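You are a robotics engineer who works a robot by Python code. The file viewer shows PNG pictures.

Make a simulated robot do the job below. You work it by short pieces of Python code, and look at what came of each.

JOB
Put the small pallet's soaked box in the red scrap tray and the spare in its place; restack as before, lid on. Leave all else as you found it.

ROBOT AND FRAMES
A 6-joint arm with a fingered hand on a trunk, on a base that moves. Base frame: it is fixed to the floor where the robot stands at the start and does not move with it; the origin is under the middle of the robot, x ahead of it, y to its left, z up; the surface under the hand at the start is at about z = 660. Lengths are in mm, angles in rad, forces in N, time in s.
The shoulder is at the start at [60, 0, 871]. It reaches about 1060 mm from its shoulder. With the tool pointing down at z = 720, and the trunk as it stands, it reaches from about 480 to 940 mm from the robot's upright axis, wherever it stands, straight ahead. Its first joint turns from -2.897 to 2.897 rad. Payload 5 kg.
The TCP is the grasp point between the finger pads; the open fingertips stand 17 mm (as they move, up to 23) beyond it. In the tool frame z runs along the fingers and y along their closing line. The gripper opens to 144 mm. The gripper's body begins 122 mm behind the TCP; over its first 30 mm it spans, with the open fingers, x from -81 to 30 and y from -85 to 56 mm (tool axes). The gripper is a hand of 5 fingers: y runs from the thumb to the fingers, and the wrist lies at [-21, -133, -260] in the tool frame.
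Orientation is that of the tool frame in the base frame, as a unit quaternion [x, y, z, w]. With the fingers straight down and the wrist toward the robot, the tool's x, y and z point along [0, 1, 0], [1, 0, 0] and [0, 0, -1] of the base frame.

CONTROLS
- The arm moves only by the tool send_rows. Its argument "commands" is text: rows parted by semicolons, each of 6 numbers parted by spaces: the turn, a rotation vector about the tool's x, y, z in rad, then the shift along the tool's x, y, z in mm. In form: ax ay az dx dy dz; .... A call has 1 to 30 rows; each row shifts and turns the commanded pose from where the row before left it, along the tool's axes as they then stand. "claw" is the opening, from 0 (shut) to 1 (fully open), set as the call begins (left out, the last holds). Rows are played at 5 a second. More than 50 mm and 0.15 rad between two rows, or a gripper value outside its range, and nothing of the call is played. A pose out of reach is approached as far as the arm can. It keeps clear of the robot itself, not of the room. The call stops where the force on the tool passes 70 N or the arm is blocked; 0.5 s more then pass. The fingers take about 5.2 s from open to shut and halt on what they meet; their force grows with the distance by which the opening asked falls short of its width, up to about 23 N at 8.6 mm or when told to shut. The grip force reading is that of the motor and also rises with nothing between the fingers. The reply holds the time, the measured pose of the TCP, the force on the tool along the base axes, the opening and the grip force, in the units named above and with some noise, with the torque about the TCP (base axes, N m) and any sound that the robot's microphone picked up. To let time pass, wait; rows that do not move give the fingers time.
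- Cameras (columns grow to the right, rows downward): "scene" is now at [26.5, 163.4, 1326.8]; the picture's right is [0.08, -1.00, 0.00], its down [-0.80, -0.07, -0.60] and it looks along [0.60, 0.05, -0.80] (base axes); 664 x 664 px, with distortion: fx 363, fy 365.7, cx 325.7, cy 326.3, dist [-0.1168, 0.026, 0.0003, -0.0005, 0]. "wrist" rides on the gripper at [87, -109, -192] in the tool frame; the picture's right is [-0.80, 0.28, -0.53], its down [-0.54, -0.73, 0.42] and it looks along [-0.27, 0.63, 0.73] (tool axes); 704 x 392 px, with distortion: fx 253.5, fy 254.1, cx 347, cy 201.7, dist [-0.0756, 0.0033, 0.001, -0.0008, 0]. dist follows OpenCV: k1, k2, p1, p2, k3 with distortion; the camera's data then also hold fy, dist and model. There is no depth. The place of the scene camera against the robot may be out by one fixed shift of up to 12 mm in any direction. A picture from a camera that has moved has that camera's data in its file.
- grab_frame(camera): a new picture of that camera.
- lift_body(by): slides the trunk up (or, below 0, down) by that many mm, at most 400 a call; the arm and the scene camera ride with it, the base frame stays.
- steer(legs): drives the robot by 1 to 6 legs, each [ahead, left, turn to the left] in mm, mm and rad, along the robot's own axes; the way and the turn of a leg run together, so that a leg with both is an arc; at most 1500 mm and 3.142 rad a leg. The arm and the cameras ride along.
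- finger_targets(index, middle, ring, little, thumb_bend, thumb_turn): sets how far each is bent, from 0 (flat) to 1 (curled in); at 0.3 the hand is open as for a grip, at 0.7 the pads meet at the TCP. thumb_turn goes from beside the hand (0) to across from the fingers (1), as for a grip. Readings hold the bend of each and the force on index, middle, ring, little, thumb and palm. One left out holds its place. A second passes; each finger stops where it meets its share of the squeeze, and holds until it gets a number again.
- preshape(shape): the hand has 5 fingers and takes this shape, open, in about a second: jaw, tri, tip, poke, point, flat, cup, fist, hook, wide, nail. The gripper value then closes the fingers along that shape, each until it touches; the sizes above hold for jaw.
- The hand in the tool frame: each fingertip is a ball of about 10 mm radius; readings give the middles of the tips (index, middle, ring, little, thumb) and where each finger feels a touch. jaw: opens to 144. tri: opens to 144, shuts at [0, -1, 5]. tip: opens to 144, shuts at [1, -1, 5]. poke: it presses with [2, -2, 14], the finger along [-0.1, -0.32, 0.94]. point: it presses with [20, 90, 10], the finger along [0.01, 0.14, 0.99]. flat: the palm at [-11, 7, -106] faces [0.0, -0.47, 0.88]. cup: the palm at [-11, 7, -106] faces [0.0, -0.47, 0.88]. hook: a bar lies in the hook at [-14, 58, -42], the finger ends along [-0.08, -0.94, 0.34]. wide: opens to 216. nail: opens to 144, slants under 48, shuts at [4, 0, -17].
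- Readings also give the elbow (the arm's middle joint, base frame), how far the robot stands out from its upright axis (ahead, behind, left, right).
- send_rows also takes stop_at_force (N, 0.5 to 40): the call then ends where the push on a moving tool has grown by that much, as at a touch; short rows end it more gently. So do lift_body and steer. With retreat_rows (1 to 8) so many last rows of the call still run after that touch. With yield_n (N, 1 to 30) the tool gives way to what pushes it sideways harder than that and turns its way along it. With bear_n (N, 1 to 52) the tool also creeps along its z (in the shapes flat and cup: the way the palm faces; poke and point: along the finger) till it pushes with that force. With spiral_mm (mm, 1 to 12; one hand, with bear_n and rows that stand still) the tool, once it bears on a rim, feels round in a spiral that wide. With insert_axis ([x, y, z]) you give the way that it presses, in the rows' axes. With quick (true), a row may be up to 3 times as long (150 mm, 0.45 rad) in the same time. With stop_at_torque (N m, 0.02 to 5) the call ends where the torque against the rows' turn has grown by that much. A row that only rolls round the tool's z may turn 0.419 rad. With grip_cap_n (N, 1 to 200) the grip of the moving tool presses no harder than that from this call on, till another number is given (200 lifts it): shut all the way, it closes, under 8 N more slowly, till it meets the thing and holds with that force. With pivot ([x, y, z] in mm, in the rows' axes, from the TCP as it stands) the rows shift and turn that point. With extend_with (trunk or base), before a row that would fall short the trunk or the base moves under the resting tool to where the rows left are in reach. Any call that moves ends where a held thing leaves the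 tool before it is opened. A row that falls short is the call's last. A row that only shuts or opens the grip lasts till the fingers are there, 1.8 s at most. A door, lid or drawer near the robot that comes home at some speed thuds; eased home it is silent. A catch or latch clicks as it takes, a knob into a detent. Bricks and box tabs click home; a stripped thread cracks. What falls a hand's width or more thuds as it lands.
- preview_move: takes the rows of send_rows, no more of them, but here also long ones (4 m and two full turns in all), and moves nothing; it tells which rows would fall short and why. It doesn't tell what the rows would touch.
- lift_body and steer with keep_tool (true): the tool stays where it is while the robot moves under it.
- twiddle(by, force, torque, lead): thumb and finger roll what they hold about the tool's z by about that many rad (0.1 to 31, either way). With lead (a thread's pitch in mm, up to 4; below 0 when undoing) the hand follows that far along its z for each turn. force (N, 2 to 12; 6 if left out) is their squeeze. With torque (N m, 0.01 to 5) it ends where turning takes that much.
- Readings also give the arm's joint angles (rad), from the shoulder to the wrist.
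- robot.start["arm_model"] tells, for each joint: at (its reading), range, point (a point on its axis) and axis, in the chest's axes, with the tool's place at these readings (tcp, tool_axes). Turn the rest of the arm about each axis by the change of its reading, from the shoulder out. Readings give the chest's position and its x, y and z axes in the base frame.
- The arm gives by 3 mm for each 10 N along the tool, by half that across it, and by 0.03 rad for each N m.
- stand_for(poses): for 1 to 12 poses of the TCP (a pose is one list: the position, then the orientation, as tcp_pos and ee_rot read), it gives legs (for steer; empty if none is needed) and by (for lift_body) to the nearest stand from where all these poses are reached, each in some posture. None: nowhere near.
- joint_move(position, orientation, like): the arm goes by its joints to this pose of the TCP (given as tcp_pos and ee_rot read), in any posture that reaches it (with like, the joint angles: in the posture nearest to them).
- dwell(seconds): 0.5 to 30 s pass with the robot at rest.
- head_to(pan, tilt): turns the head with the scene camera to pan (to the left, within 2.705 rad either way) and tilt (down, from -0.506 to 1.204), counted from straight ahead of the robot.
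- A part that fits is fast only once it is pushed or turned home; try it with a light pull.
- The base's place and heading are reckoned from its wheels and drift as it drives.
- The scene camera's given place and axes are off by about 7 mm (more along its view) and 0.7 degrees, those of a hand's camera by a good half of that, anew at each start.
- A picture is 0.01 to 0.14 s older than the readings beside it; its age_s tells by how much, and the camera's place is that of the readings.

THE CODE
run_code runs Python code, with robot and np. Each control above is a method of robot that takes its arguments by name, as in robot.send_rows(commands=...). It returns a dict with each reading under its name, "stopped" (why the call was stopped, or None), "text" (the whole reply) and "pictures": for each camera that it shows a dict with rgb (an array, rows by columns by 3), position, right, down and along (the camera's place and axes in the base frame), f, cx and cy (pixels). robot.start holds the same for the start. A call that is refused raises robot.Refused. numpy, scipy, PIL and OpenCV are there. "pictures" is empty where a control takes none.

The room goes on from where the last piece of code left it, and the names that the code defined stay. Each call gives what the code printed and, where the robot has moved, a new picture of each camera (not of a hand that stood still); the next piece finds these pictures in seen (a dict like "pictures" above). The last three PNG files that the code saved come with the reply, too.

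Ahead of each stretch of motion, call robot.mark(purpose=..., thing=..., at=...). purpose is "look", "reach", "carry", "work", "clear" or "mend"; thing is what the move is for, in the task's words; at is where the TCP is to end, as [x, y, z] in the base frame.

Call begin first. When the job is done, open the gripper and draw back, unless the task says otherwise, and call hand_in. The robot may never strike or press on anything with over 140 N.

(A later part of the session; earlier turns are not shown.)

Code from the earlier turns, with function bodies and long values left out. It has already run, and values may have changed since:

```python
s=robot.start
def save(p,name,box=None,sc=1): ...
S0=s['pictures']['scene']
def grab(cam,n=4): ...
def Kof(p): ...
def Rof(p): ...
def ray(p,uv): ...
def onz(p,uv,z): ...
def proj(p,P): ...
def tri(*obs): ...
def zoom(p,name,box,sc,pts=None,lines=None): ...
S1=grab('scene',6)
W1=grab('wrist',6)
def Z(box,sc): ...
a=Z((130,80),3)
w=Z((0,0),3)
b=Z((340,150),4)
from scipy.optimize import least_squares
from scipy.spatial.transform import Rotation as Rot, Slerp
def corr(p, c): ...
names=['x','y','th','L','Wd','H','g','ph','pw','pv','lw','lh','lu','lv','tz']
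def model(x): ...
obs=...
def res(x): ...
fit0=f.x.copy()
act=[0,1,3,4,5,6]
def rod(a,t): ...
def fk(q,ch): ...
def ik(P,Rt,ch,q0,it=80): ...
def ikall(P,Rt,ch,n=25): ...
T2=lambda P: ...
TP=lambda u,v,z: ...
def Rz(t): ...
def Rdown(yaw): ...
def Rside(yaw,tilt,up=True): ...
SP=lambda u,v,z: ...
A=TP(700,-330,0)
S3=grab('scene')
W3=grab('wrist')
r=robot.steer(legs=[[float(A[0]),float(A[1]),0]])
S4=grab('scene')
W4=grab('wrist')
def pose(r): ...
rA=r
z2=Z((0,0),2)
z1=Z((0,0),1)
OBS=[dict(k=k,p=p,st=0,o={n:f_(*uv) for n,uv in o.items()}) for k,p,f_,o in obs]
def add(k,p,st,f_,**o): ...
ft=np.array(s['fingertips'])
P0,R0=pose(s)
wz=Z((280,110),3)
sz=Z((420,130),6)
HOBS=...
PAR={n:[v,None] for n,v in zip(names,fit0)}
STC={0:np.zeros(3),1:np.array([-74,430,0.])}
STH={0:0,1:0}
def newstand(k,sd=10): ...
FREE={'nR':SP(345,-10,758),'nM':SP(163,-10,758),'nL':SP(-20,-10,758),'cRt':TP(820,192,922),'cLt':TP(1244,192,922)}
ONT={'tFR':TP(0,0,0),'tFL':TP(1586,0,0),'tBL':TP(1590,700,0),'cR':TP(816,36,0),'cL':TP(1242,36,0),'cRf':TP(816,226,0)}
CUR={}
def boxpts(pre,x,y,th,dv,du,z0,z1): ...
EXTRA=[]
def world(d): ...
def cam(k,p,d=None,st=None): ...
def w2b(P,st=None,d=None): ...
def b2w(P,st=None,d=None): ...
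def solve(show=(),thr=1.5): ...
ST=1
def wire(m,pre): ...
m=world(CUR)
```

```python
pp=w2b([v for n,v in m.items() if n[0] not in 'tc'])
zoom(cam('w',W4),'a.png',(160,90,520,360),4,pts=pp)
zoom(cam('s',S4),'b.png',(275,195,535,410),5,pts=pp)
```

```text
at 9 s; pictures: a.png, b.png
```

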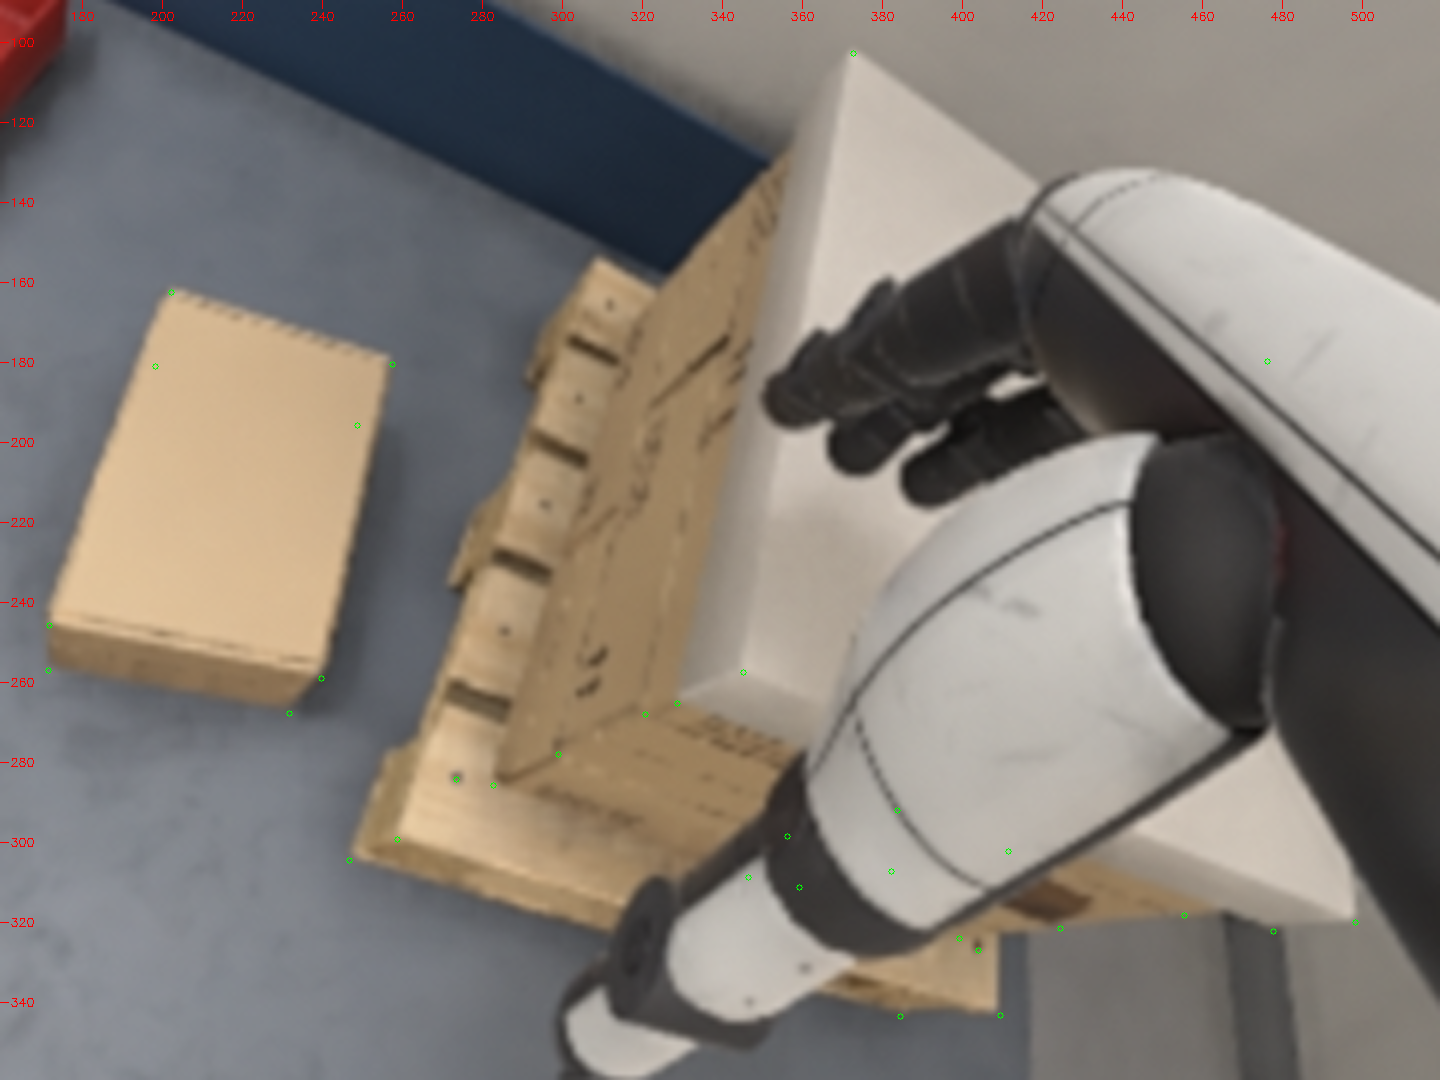

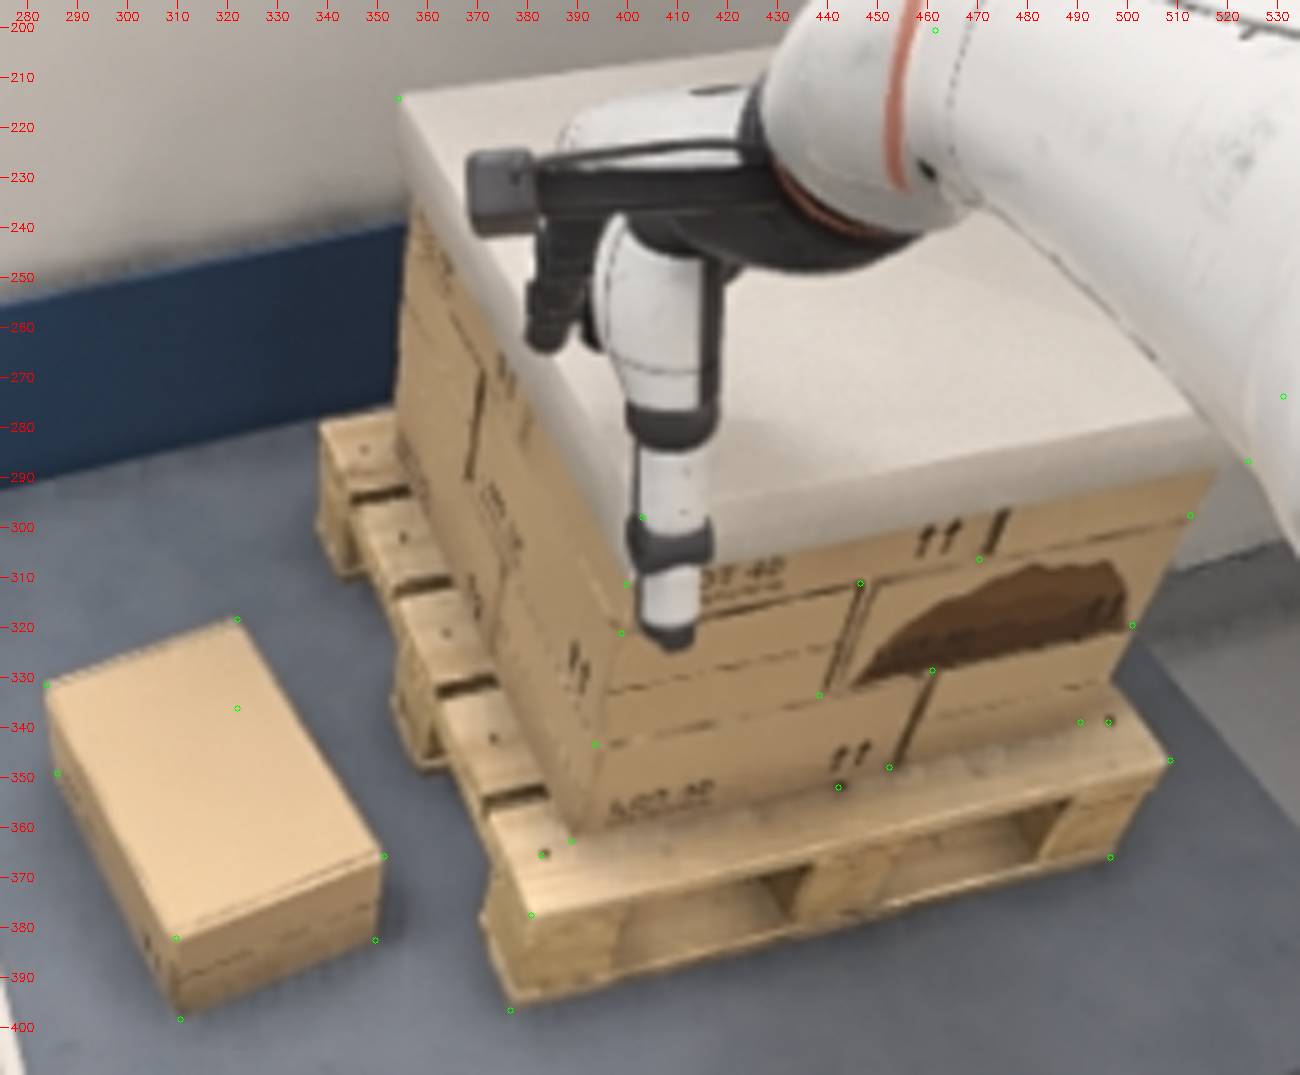

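```python
add('w',W4,1,Z((160,90),4),lBL=(851,49),lFL=(745,668),lFLb=(678,700),lFR=(1356,917),bBL=(170,289),bBR=(392,358),bFR=(323,670),bFL=(49,621),pFL=(397,836),pFLb=(351,854),pFR=(997,1011),nL=(456,777),nR=(977,945),s0L=(495,778))
add('s',S4,1,Z((275,195),5),nL=(544,853),nM=(840,787),nR=(1109,720),lBL=(398,95),pFL=(531,915),pFLb=(514,1005),s0L=(570,836))
for e in OBS: e['o'].pop('s0R',None)
solve(show=names+['bx','by','bth','ox1','oy1','ot1'])
def SP(u,v,z):
    th=CUR['th']; return w2b(np.array([CUR['x']+u*np.sin(th)+v*np.cos(th),CUR['y']-u*np.cos(th)+v*np.sin(th),z]))
def SY(): return CUR['th']+CUR[f'ot{ST}']
def S3d(P):
    d=np.array(P)-SP(0,0,0); t=SY(); return np.stack([d@[np.sin(t),-np.cos(t),0],d@[np.cos(t),np.sin(t),0],d@[0,0,1]],-1)
def tabf():
    m=world(CUR); O=w2b(m['tFR'])*[1,1,0]; E=w2b(m['tFL'])*[1,1,0]; tu=(E-O)/np.linalg.norm(E-O); return O,tu,np.array([tu[1],-tu[0],0])
def TP(u,v,z):
    O,tu,tv=tabf(); return O+tu*u+tv*v+[0,0,z]
def T3(P):
    O,tu,tv=tabf(); d=np.array(P)-O; return np.stack([d@tu,d@tv,d@[0,0,1]],-1)
def TY():
    tv=tabf()[2]; return np.arctan2(tv[1],tv[0])
LAST=rA
def chest(r): return np.r_[r['chest position'],np.arctan2(r['chest axes'][0][1],r['chest axes'][0][0])]
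from scipy.ndimage import gaussian_filter1d
def plan(wps,v=40,w=.12,blend=1.0,start=None):
    """wps: (P,R[,speed mm/row]); returns poses per row, rounded corners, eased ends"""
    P,R=start or pose(LAST); K=10; Ps=[P];Qs=[Rot.from_matrix(R).as_quat()]
    for wp in wps:
        P2=np.array(wp[0],float); R2=R if wp[1] is None else wp[1]; vv=wp[2] if len(wp)>2 else v
        rv=Rot.from_matrix(R.T@R2).as_rotvec(); n=max(2,int(np.ceil(K*max(np.linalg.norm(P2-P)/vv,np.linalg.norm(rv)/w))))
        for t in np.linspace(0,1,n+1)[1:]:
            Ps.append(P+(P2-P)*t); q=Rot.from_matrix(R@Rot.from_rotvec(rv*t).as_matrix()).as_quat(); Qs.append(q if q@Qs[-1]>0 else -q)
        P,R=P2,R2
    X=np.hstack([Ps,Qs]); end=X[-1].copy(); st=X[0].copy(); h=int(blend*K)
    if h:
        X=np.vstack([[st]*(2*h),X,[end]*(2*h)]); k=np.ones(2*h+1)/(2*h+1); X=np.array([np.convolve(c,k,'valid') for c in X.T]).T
    n=int(np.ceil((len(X)-1)/K)); ts=np.linspace(0,len(X)-1,n+1)
    X=np.array([np.interp(ts,np.arange(len(X)),c) for c in X.T]).T
    return [(x[:3],Rot.from_quat(x[3:]).as_matrix()) for x in X]
def rows(ps):
    return [' '.join(f'{x:.5f}' for x in Rot.from_matrix(R.T@R2).as_rotvec())+' '+' '.join(f'{x:.2f}' for x in R.T@(P2-P)) for (P,R),(P2,R2) in zip(ps,ps[1:])]
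def track(ps,q=None,ch=None,pr=True):
    q=np.array(LAST['joint angles'] if q is None else q); ch=chest(LAST) if ch is None else ch; Q=[];es=[]
    for P,R in ps:
        q,e=ik(P,R,ch,q); Q.append(q);es.append(e)
    Q=np.array(Q)
    if pr: print(len(ps)-1,'rows; err',round(max(es),4),'max step',np.abs(np.diff(Q,axis=0)).max().round(2),'min',Q.min(0)[act].round(2),'max',Q.max(0)[act].round(2),'end',Q[-1][act].round(2))
    return Q
def show(r):
    P,R=pose(r); print('t',r['time_s'],'stop',r['stopped'],'tcp',P,'S',S3d(P).round(1),'F',r['force'],'M',r['moment'],'gap',r['finger_gap'],'grip',r['grip_force'],'ff',r['finger forces'])
    for k in r:
        if k not in s and k not in('pictures','text'): print('   ',k,r[k])
def send(rw,**kw):
    global LAST
    if isinstance(rw[0],tuple): rw=rows(rw)
    for i in range(0,len(rw),30):
        LAST=robot.send_rows(commands='; '.join(rw[i:i+30]),**kw)
        if LAST['stopped']: break
    show(LAST); return LAST
ZR='0 0 0 0 0 0'
def mark(p,t,P): robot.mark(purpose=p,thing=t,at=[round(float(x),1) for x in P])
HP=np.array([[9,82,5],[-16,82,6],[-39,83,0],[-61,80,-27],[0,-83,3],[9,91,-45],[-39,91,-45],[20,55,-95],[-70,50,-95],[87,-109,-192],[-21,-133,-260]],float)
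Rl=Rside(SY(),.23,False)
ps=plan([(SP(20,-100,1050),Slerp([0,1],Rot.from_matrix([pose(LAST)[1],Rl]))(.5).as_matrix()),(SP(110,-55,1000),Rl)],w=.135)
print(Rot.from_matrix(pose(LAST)[1].T@Rl).as_rotvec())
Q=track(ps); print(Q[::3][:,act])
for P,R in ps[::2]:
    X=S3d(P+HP@R.T); i=X[:,1].argmax(); print(X[i].round(),end=' ')
print(robot.preview_move(commands='; '.join(rows(ps)))['text'])
```

```text
0 s rms 0.58 {'s2R': [1.2, -1.8]}
1 s rms 0.54 {}
2 w rms 0.89 {'g0': [0.5, 2.8], 'g1': [-1.2, -1.8]}
3 s rms 0.69 {'s0L': [1.7, 1.5], 'bFLb': [1.5, 1.6]}
4 s rms 0.42 {}
5 w rms 0.49 {}
6 w rms 0.38 {}
 hand w [-1.3  0.3] hand w [-0.3 -0.2] hand w [ 0.5 -0.5] hand w [0.5 0.6] hand s [0.  0.9] hand s [-0.5 -0.6]
x 503.7±1.9; y 334.7±1.2; th 0.1587±0.0044; L 191.3±0.67; Wd 124±0.56; H 84.59±0.34; g 5.876±1; ph 97.06±1; pw 397.5±1.1; pv 38.31±0.62; lw 339.1±0.85; lh 42.51±0.43; lu -0.3544±0.36; lv -0.7012±0.86; tz 663.1±1.9; bx 583.3±2.8; by 526.1±1.4; bth 0.3359±0.0054; ox1 4.803±1.9; oy1 2.228±1.3; ot1 -0.0006304±0.0014
[0.154 1.872 2.361]
25 rows; err 0.0 max step 0.1 min [ 0.21 -0.24  2.19  0.06  0.65 -0.53] max [ 0.73 -0.    2.41  0.99  0.77  1.15] end [ 0.71 -0.    2.4   0.99  0.65  1.15]
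[[ 0.209 -0.242  2.193  0.058  0.658 -0.53 ]
 [ 0.293 -0.243  2.218  0.152  0.673 -0.428]
 [ 0.421 -0.244  2.265  0.289  0.701 -0.275]
 [ 0.544 -0.243  2.321  0.414  0.733 -0.117]
 [ 0.656 -0.238  2.381  0.523  0.764  0.059]
 [ 0.711 -0.179  2.401  0.635  0.753  0.29 ]
 [ 0.731 -0.114  2.409  0.754  0.725  0.553]
 [ 0.728 -0.056  2.412  0.874  0.69   0.839]
 [ 0.708 -0.006  2.402  0.981  0.654  1.121]]
[ -42.   50. 1133.] [ -23.   43. 1129.] [  13.   26. 1119.] [  47.    4. 1104.] [  46.  -16. 1046.] [  65.  -38. 1031.] [  81.  -59. 1015.] [ 95. -69. 997.] [106. -73. 978.] [  15.  -69. 1093.] [  45.  -54. 1091.] [  77.  -42. 1087.] [ 106.  -34. 1081.] every row is in reach
fingertips at the last pose, as now bent (base frame): [[460.0, 208.0, 921.0], [456.0, 233.0, 920.0], [447.0, 254.0, 920.0], [419.0, 272.0, 929.0], [493.0, 222.0, 1081.0]]
at 9 s; pictures: scene, wrist
```

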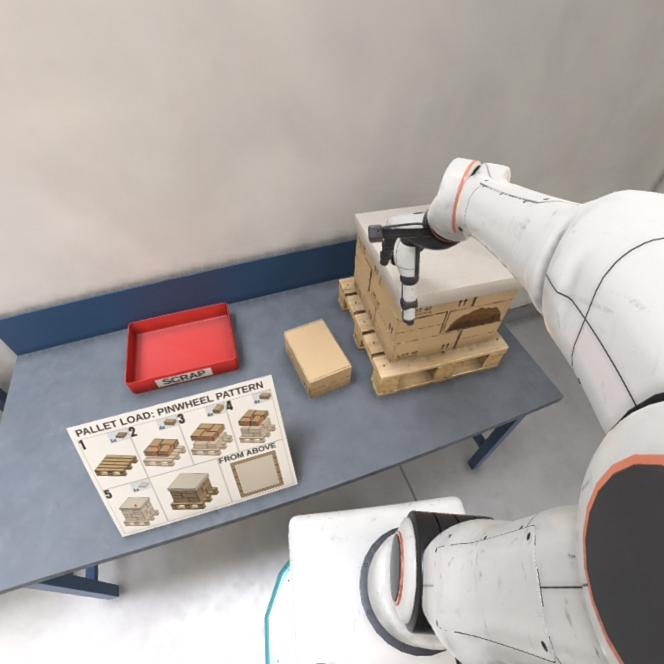

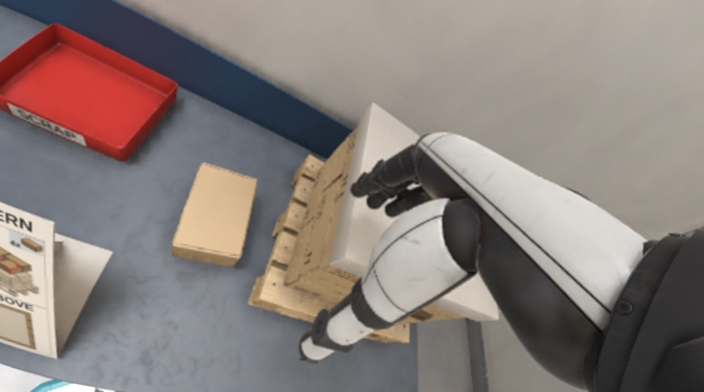

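```python
mark('reach','lid',SP(110,-12,997))
LAST=robot.preshape(shape='tri'); print(LAST['bend'],LAST['fingertips'])
ps=plan([(SP(20,-100,1060),Slerp([0,1],Rot.from_matrix([pose(LAST)[1],Rl]))(.5).as_matrix()),(SP(110,-45,1000),Rl)],w=.135)
r=send(ps,claw=0.47); print(r['bend'],r['fingertips'],r['joint angles'])
W5=grab('wrist');S5=grab('scene');r5=r
m=world(CUR)
zoom(cam('w',W5),'a.png',(0,0,704,392),2,lines=[w2b([m[i],m[j]]) for i,j in [('lFL','lFR'),('lFLb','lFRb'),('lFR','lBR'),('s2L','s2R'),('g2','g0')]])
zoom(cam('s',S5),'b.png',(335,195,585,410),5)
```

```text
[0.31, 0.3, 0.94, 0.93, 0.31, 0.97] [[11.3, 80.5, 5.0], [-12.7, 81.8, 6.7], [-35.7, -9.7, -76.3], [-52.2, -12.6, -79.5], [-0.1, -83.7, 3.2]]
t 15.7 stop None tcp [483.4 218.8 999.5] S [112.4 -43.3 999.5] F [0.7, 0.3, 0.2] M [-0.01, -0.01, -0.01] gap 67.9 grip 0.1 ff [0.0, 0.0, 0.0, 0.0, 0.0, 0.0]
    joints allow a turn about the tool's z of [3.84, -0.349]
[0.51, 0.51, 0.95, 0.96, 0.51, 1.0] [[11.3, 44.6, 5.1], [-13.6, 43.2, 4.3], [-34.9, -8.7, -79.3], [-52.4, -11.0, -87.9], [0.5, -44.4, 4.3]] [0.689, 0.024, 0.0, 2.367, 0.979, 0.646, 1.171]
at 16 s; pictures: scene, wrist, a.png, b.png
```

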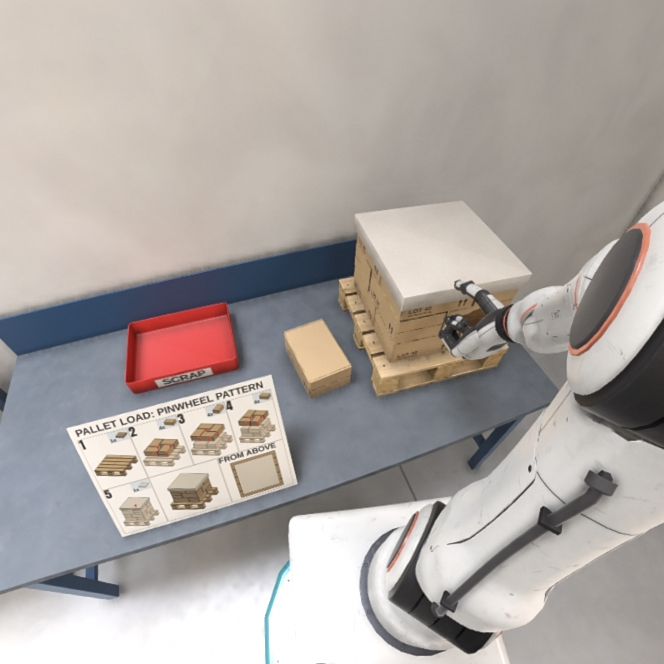

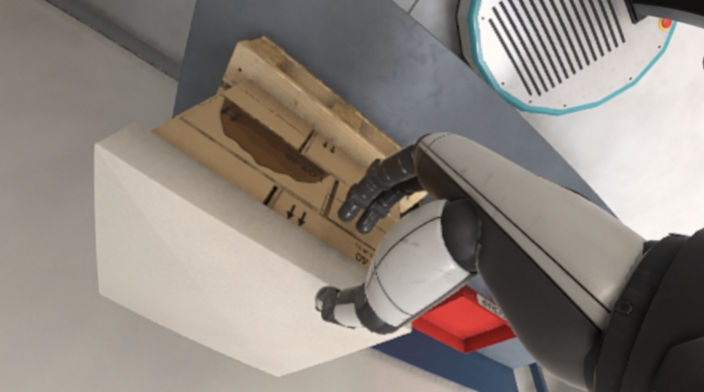

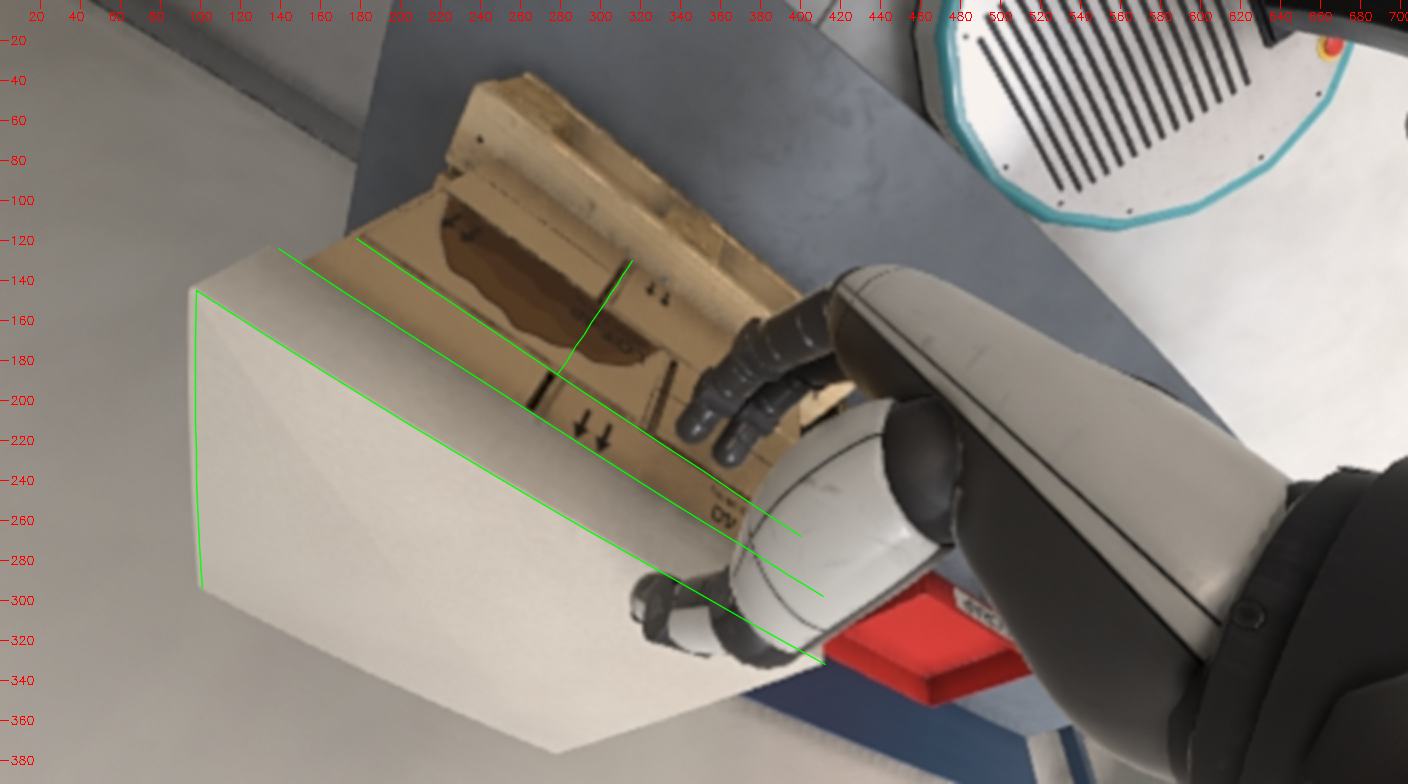

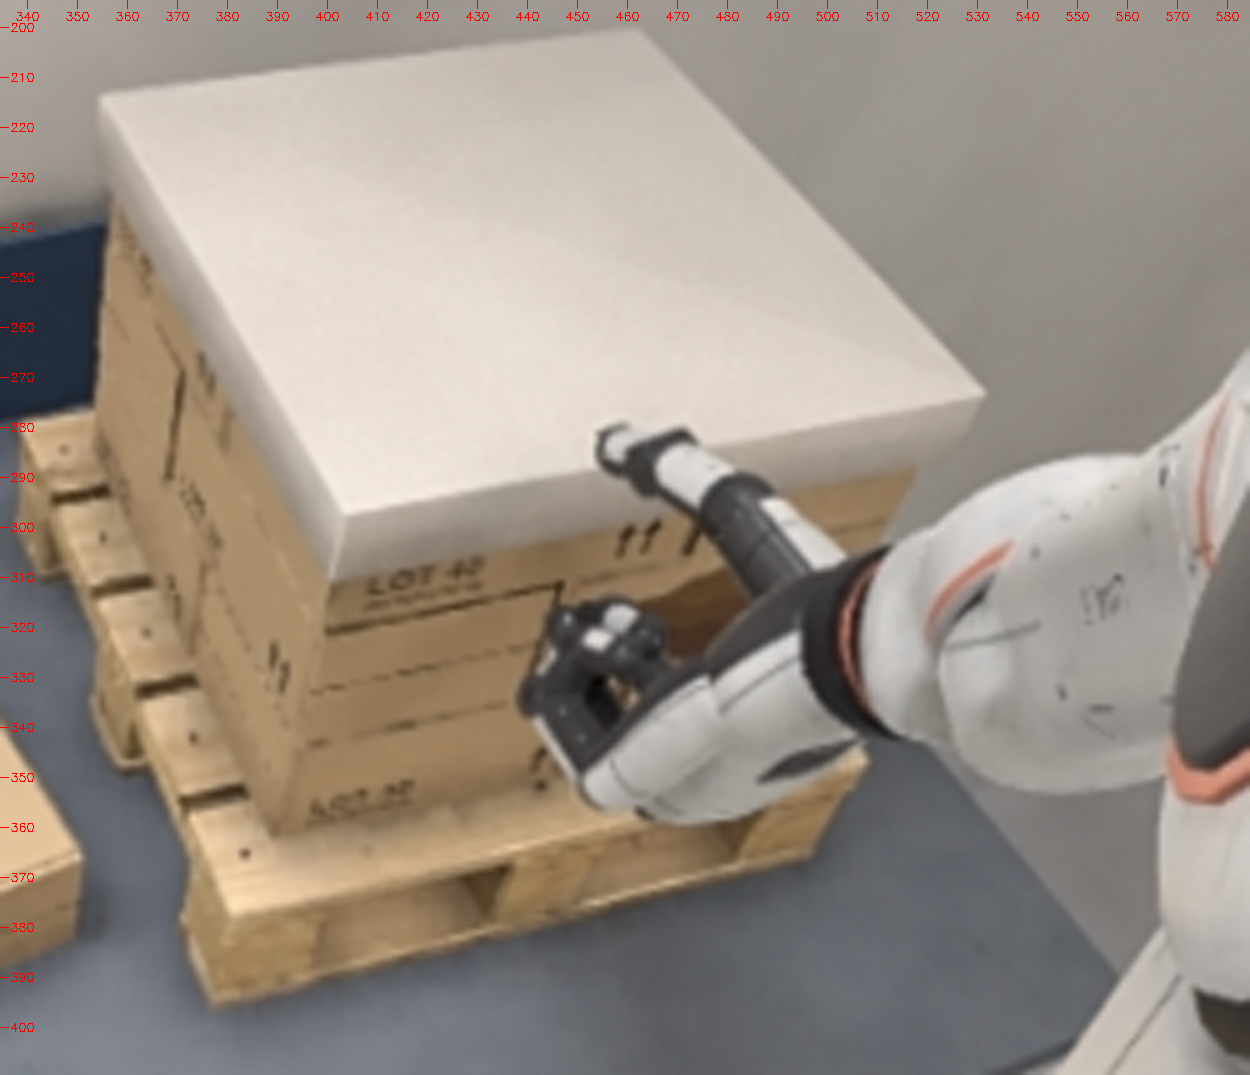

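```python
add('w',W5,1,z2,lFR=(189,288),lBR=(198,588),lBL=(556,753),lFL=(827,662),lFRb=(272,245),pFR=(476,84),pFRb=(528,73),nR=(480,140),nM=(663,279),g0=(628,260),g2=(553,372),h1=(674,361))
add('s',S5,1,Z((335,195),5),lBL=(98,95),lBR=(638,27),lFR=(987,393),lFL=(344,513),lFLb=(327,584),nL=(245,853),nM=(541,786),s2L=(323,635),h2=(560,583))
P,R=pose(r5);ft=np.array(r5['fingertips'])
HOBS+=[('w',W5,P+R@ft[0],z2(693,426)),('w',W5,P+R@ft[1],z2(729,451)),('w',W5,P+R@ft[4],z2(652,600)),('s',S5,P+R@ft[4],Z((335,195),5)(619,449))]
solve()
m=world(CUR); print({k:S3d(w2b(m[k])).round(1) for k in ['lFL','lFR','lFLb','lBR']}); print(S3d(P+ft@R.T),SY(),R)
```

```text
0 s rms 0.59 {'s2R': [1.2, -1.8]}
1 s rms 0.54 {'s0L': [-0.2, 1.5]}
2 w rms 0.92 {'g0': [0.6, 2.8], 'g1': [-1.1, -1.7]}
3 s rms 0.7 {'s0L': [1.8, 1.5], 'bFLb': [1.5, 1.6]}
4 s rms 0.4 {}
5 w rms 0.49 {}
6 w rms 0.37 {}
7 w rms 0.55 {'lFL': [-1.9, 0.5]}
8 s rms 0.4 {}
 hand w [-2.   0.2] hand w [-0.9 -0.3] hand w [ 0.  -0.6] hand w [-0.2  1.4] hand s [-0.2  1. ] hand s [-0.5 -0.4] hand w [ 1.3 -1.3] hand w [ 1.9 -0.4] hand w [ 2.  -1.5] hand s [1.3 1.1]
x 505.6±1.1; y 334.5±0.96; th 0.1569±0.0023; L 191.6±0.63; Wd 124.1±0.54; H 84.76±0.3; g 5.923±1.1; ph 97.1±0.98; pw 397.7±1; pv 38.33±0.53; lw 339.5±0.69; lh 42.52±0.38; lu -0.3008±0.32; lv -1.082±0.75; tz 662.2±1.3; bx 585.7±1.6; by 525.8±1.2; bth 0.3339±0.0039; sr0 0.004461±0.0012; ss0 -1.542±1.1; sf0 0.03903±1.6; wr0 0.005931±0.0013; ws0 -3.876±0.49; sr1 -0.008432±0.0017; ss1 -2.805±2.8; sf1 -7.193±1.7; wr1 -0.005507±0.0011; ws1 0.4741±0.48; sr2 -0.0003917±0.0017; ss2 1.672±3.5; sf2 -11.83±4.9; wr2 0.008787±0.0018; ws2 -1.988±1.3; ox1 3.88±0.96; oy1 1.67±1.1; ot1 -0.0007982±0.0012; nR0 555.5±1.2; nR1 -2.021±0.66; nR2 758.3±1.9; nM0 527.7±1.1; nM1 174.4±0.78; nM2 757.5±1.7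; nL0 499.8±1.4; nL1 352±1.1; nL2 757.8±1.8; cRt0 389.9±1.8; cRt1 637.9±1.6; cRt2 922±1.7; cLt0 295.6±3.2; cLt1 1043±3.1; cLt2 925.4±2.7; tFR0 396.1±1.9; tFR1 -191.2±1.5; tFL0 37.03±3.8; tFL1 1344±4.8; tBL0 709.4±4.6; tBL1 1507±4.1; cR0 243±1.8; cR1 603.9±1.6; cL0 150.6±3; cL1 1012±2.7; cRf0 427.7±1.9; cRf1 645.5±1.6
{'lFL': array([  -9.3,  -10. , 1016.6]), 'lFR': array([ 330.2,  -10. , 1016.6]), 'lFLb': array([ -9.3, -10. , 974. ]), 'lBR': array([ 330.2,  329.4, 1016.6])}
[[ 122.82   -49.079  954.938]
 [  97.924  -49.765  956.466]
 [  77.213 -119.293 1026.274]
 [  59.783 -127.29  1030.487]
 [ 111.77   -29.38  1041.703]] 0.15611068804982925 [[ 0.165 -0.228  0.96 ]
 [-0.986 -0.039  0.16 ]
 [ 0.001 -0.973 -0.231]]
at 16 s; pictures: none, as the robot has not moved
```

```python
Rl=Rside(SY()-0.02,.16,False)
Pg=SP(114,-11,996)
mark('reach','lid',Pg)
r=send(plan([(SP(114,-19,996),Rl,8),(Pg,Rl,3)],blend=.5),stop_at_force=2)
print(S3d(pose(r)[0]+np.array(r['fingertips'])@pose(r)[1].T)[[0,1,4]])
F0=np.array(r['force']);M0=np.array(r['moment'])
if not r['stopped']:
    r=send([ZR]*3,claw=0)
    print(S3d(pose(r)[0]+np.array(r['fingertips'])@pose(r)[1].T)[[0,1,4]])
W6=grab('wrist');S6=grab('scene')
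zoom(W6,'a.png',(80,120,480,392),3);zoom(S6,'b.png',(335,195,585,410),5)
```

```text
t 17.8 stop stopped in row 7: the force on the tool changed by as much as was asked; the commanded pose now lies on the row's line, as far along as the tool got tcp [511.6 222.1 996.2] S [112.6 -15.5 996.2] F [-0.6, 0.2, 0.3] M [-0.01, 0.04, 0.01] gap 68.0 grip 0.0 ff [0.0, 0.8, 0.0, 0.1, 0.1, 0.0]
    touch [None, [-18.8, 41.3, 16.4], None, None, None]
    joints allow a turn about the tool's z of [3.84, -0.175]
    stopped in row 7 the force on the tool changed by as much as was asked; the commanded pose now lies on the row's line, as far along as the tool got
[[ 123.639  -17.823  951.316]
 [  99.639  -17.602  951.557]
 [ 113.467   -4.106 1039.331]]
at 18 s; pictures: scene, wrist, a.png, b.png
```

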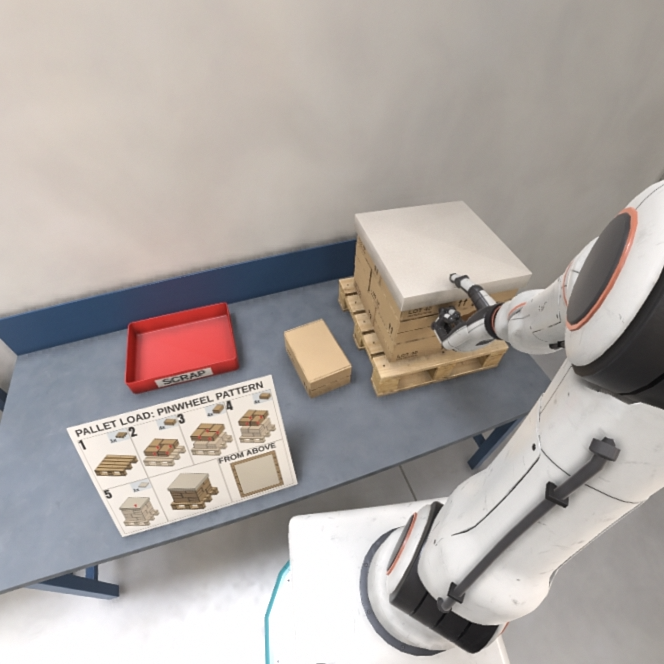

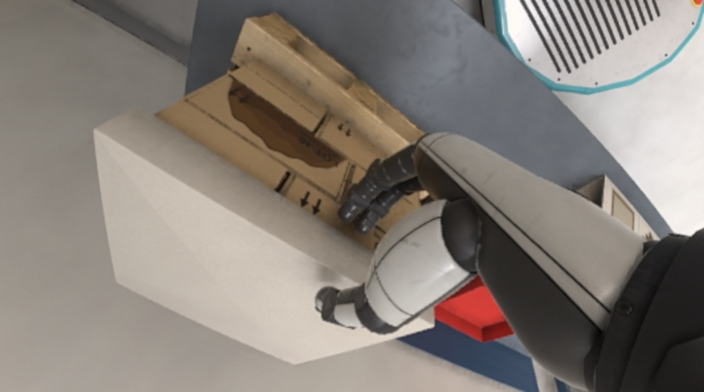

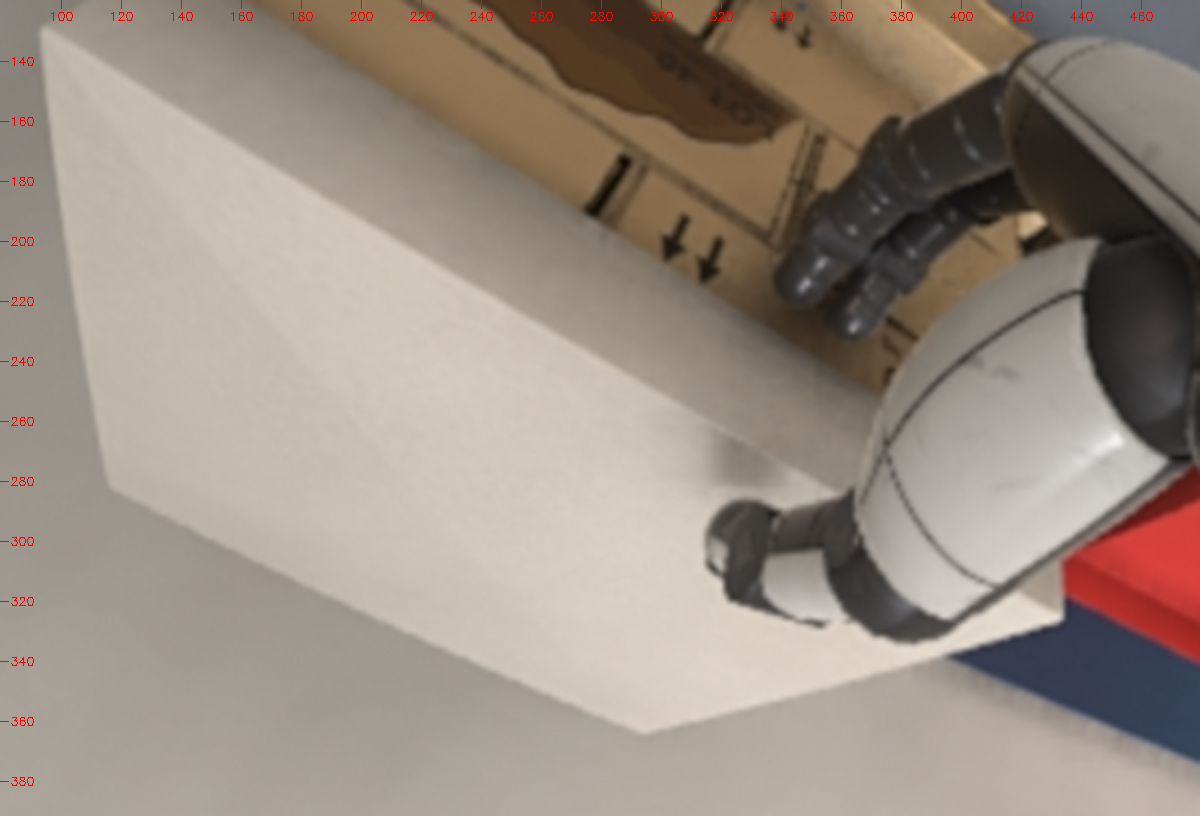

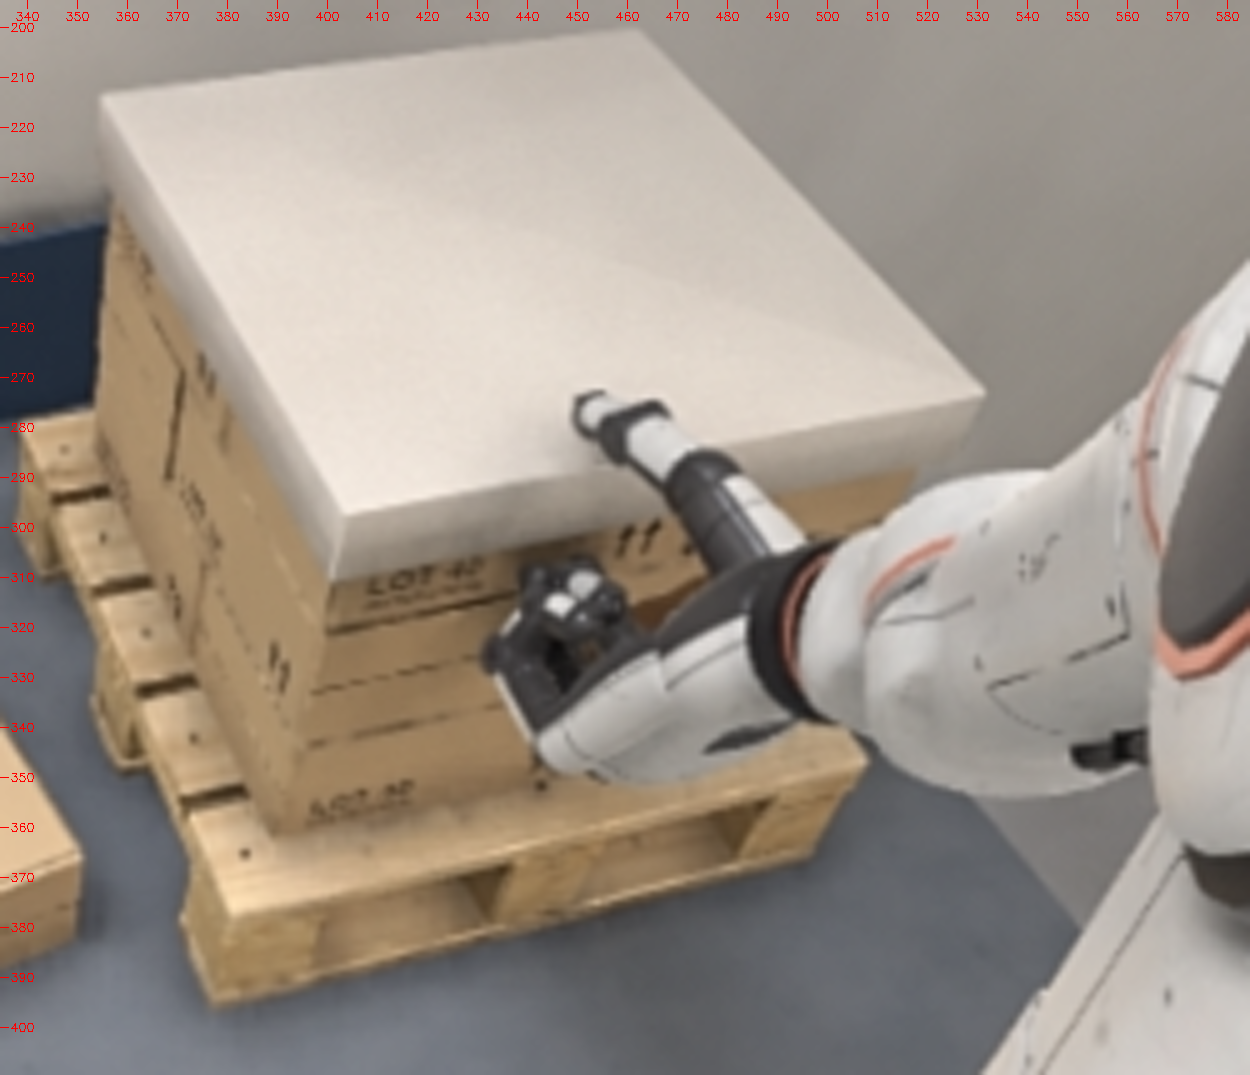

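```python
P,R=pose(LAST); SV=SP(0,1,0)-SP(0,0,0); SU=SP(1,0,0)-SP(0,0,0); UP=np.array([0,0,1.])
r=send(rows([(P,R),(P-1.5*SV,R)])+[ZR]*6,claw=0)
print(r['fingertips'],r['bend']); rg=r
W7=grab('wrist')
zoom(W7,'a.png',(80,120,480,392),3)
```

```text
t 19.7 stop None tcp [508.9 220.  995.9] S [114.2 -18.5 995.9] F [-1.2, -0.2, 0.4] M [-0.05, 0.14, 0.03] gap 40.3 grip 22.2 ff [4.0, 5.7, 0.1, 0.0, 6.9, 0.0]
    mean force [-2.48, -0.18, -0.61]
    touch [[12.0, 19.6, 9.1], [-14.8, 22.1, 11.4], None, None, [-0.3, -23.4, 5.2]]
    joints allow a turn about the tool's z of [3.84, -0.175]
[[12.8, 26.5, 5.6], [-11.7, 28.0, 5.6], [-34.4, -10.2, -81.0], [-52.2, -11.6, -89.5], [0.2, -33.0, 4.2]] [0.61, 0.6, 0.96, 0.97, 0.58, 1.0]
at 20 s; pictures: scene, wrist, a.png
```

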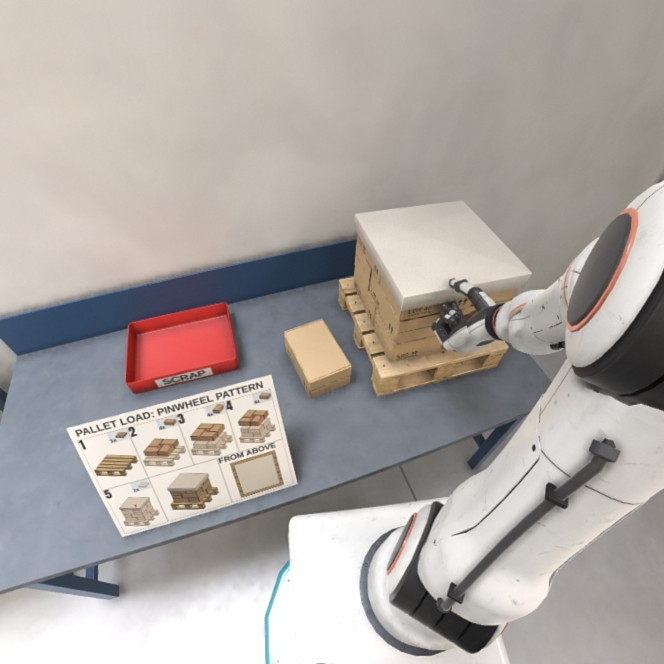

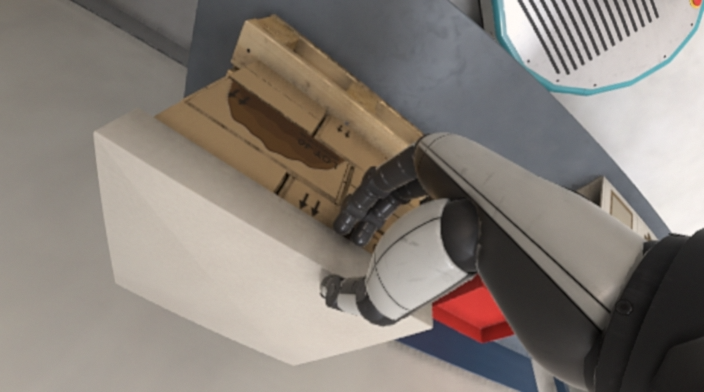

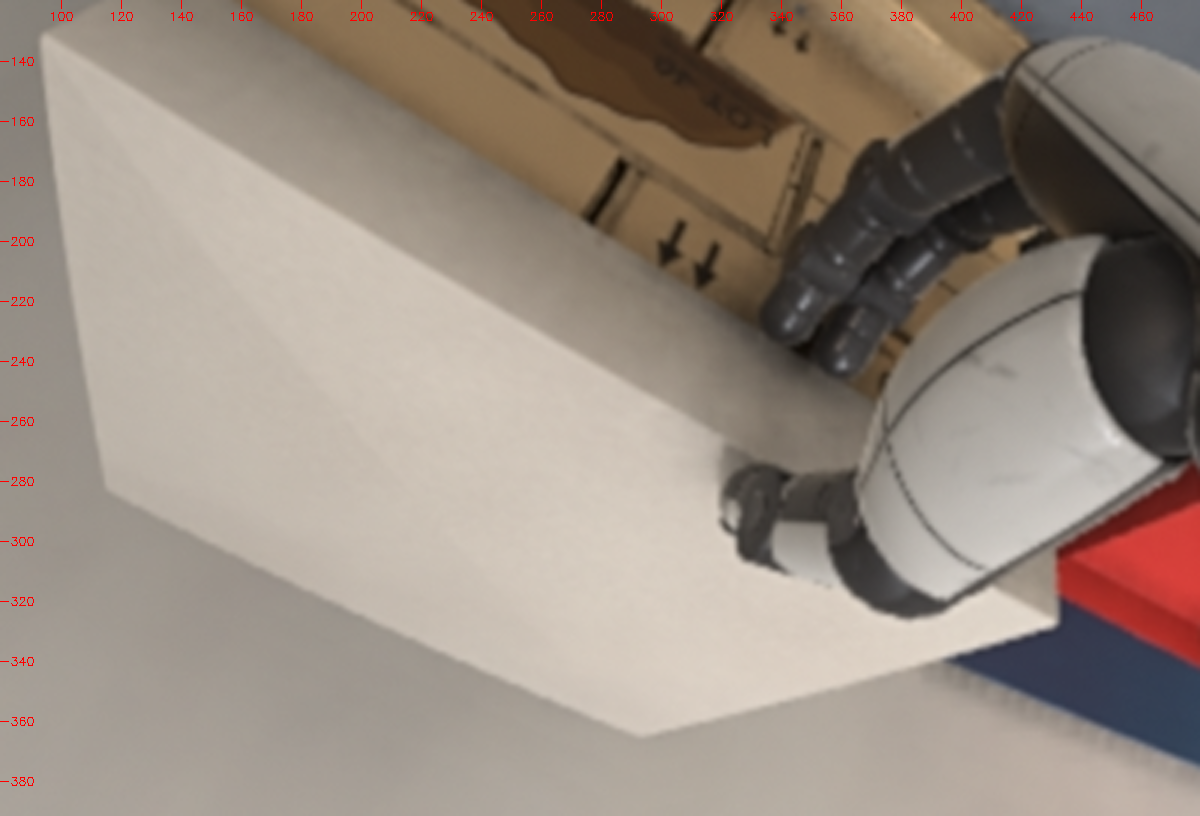

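```python
g=robot.grab_frame(camera='wrist'); print(g['text'])
def lidpose(p,k,o,x0=None,r=None):
    q=cam(k,p); lw,lh=CUR['lw'],CUR['lh']; L=boxpts('l',0,0,0,lw,lw,-lh,0)
    x0=np.r_[SP(160,160,1016),0,0,SY()] if x0 is None else x0
    Lp=np.array([L[n] for n in o]); uv=np.array(list(o.values()))
    f=least_squares(lambda x:(proj(q,x[:3]+Lp@Rot.from_euler('xyz',x[3:]).as_matrix().T)-uv).ravel(),x0,x_scale='jac')
    R=Rot.from_euler('xyz',f.x[3:]).as_matrix(); print('lid c',f.x[:3].round(1),'rpy',f.x[3:].round(3),'rms',np.sqrt(np.mean(f.fun**2)).round(2))
    return f.x,{n:f.x[:3]+R@v for n,v in L.items()}
zz=Z((80,120),3)
x7,L7=lidpose(W7,'w',dict(lFR=zz(42,35),lBR=zz(105,490),lBL=zz(641,738),lFL=zz(1058,624)))
print({n:S3d(v).round(1) for n,v in L7.items()})
```

```text
taken
lid c [ 695.   201.7 1017.4] rpy [-0.001 -0.     0.153] rms 0.17
{'lFL': array([  -9.1,   -6.7, 1017.2]), 'lFLb': array([ -9. ,  -6.7, 974.7]), 'lFR': array([ 330.4,   -7.8, 1017.6]), 'lFRb': array([330.5,  -7.7, 975.1]), 'lBR': array([ 331.5,  331.7, 1017.7]), 'lBRb': array([331.5, 331.7, 975.1]), 'lBL': array([  -8. ,  332.8, 1017.3]), 'lBLb': array([ -7.9, 332.8, 974.8])}
at 20 s; pictures: none, as the robot has not moved
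```

```python
S7=grab('scene',6)
x6,L6=lidpose(W6,'w',dict(lFR=zz(41,29),lBR=zz(107,489),lBL=zz(646,735),lFL=zz(1065,619)))
print({n:S3d(v).round(1) for n,v in L6.items() if n[-1]!='b'})
def diff(p,q,box,sc,name,g=6):
    A=p['rgb'].astype(float).mean(2);B=q['rgb'].astype(float).mean(2); sl=np.s_[box[1]:box[3],box[0]:box[2]]
    B*=np.median(A[sl]/np.maximum(B[sl],1)); save(np.clip(128+g*(B-A),0,255).astype(np.uint8),name,box,sc)
diff(S5,S7,(335,195,585,410),4,'a.png')
P,R=pose(rg); pts=[P+R@np.array(t) for t in rg['touch'] if t]+[P+R@np.array(rg['fingertips'][i]) for i in (0,1,4)]
zoom(cam('w',W7),'b.png',(290,190,410,330),8,pts=pts)
zoom(cam('s',S7),'c.png',(420,260,510,350),10,pts=pts)
```

```text
lid c [ 691.8  201.9 1016. ] rpy [-0.004 -0.001  0.156] rms 0.23
{'lFL': array([  -9.3,  -10.3, 1015.2]), 'lFR': array([ 330.2,  -10.5, 1016.4]), 'lBR': array([ 330.4,  329. , 1016.8]), 'lBL': array([  -9.1,  329.2, 1015.5])}
at 20 s; pictures: a.png, b.png, c.png
```

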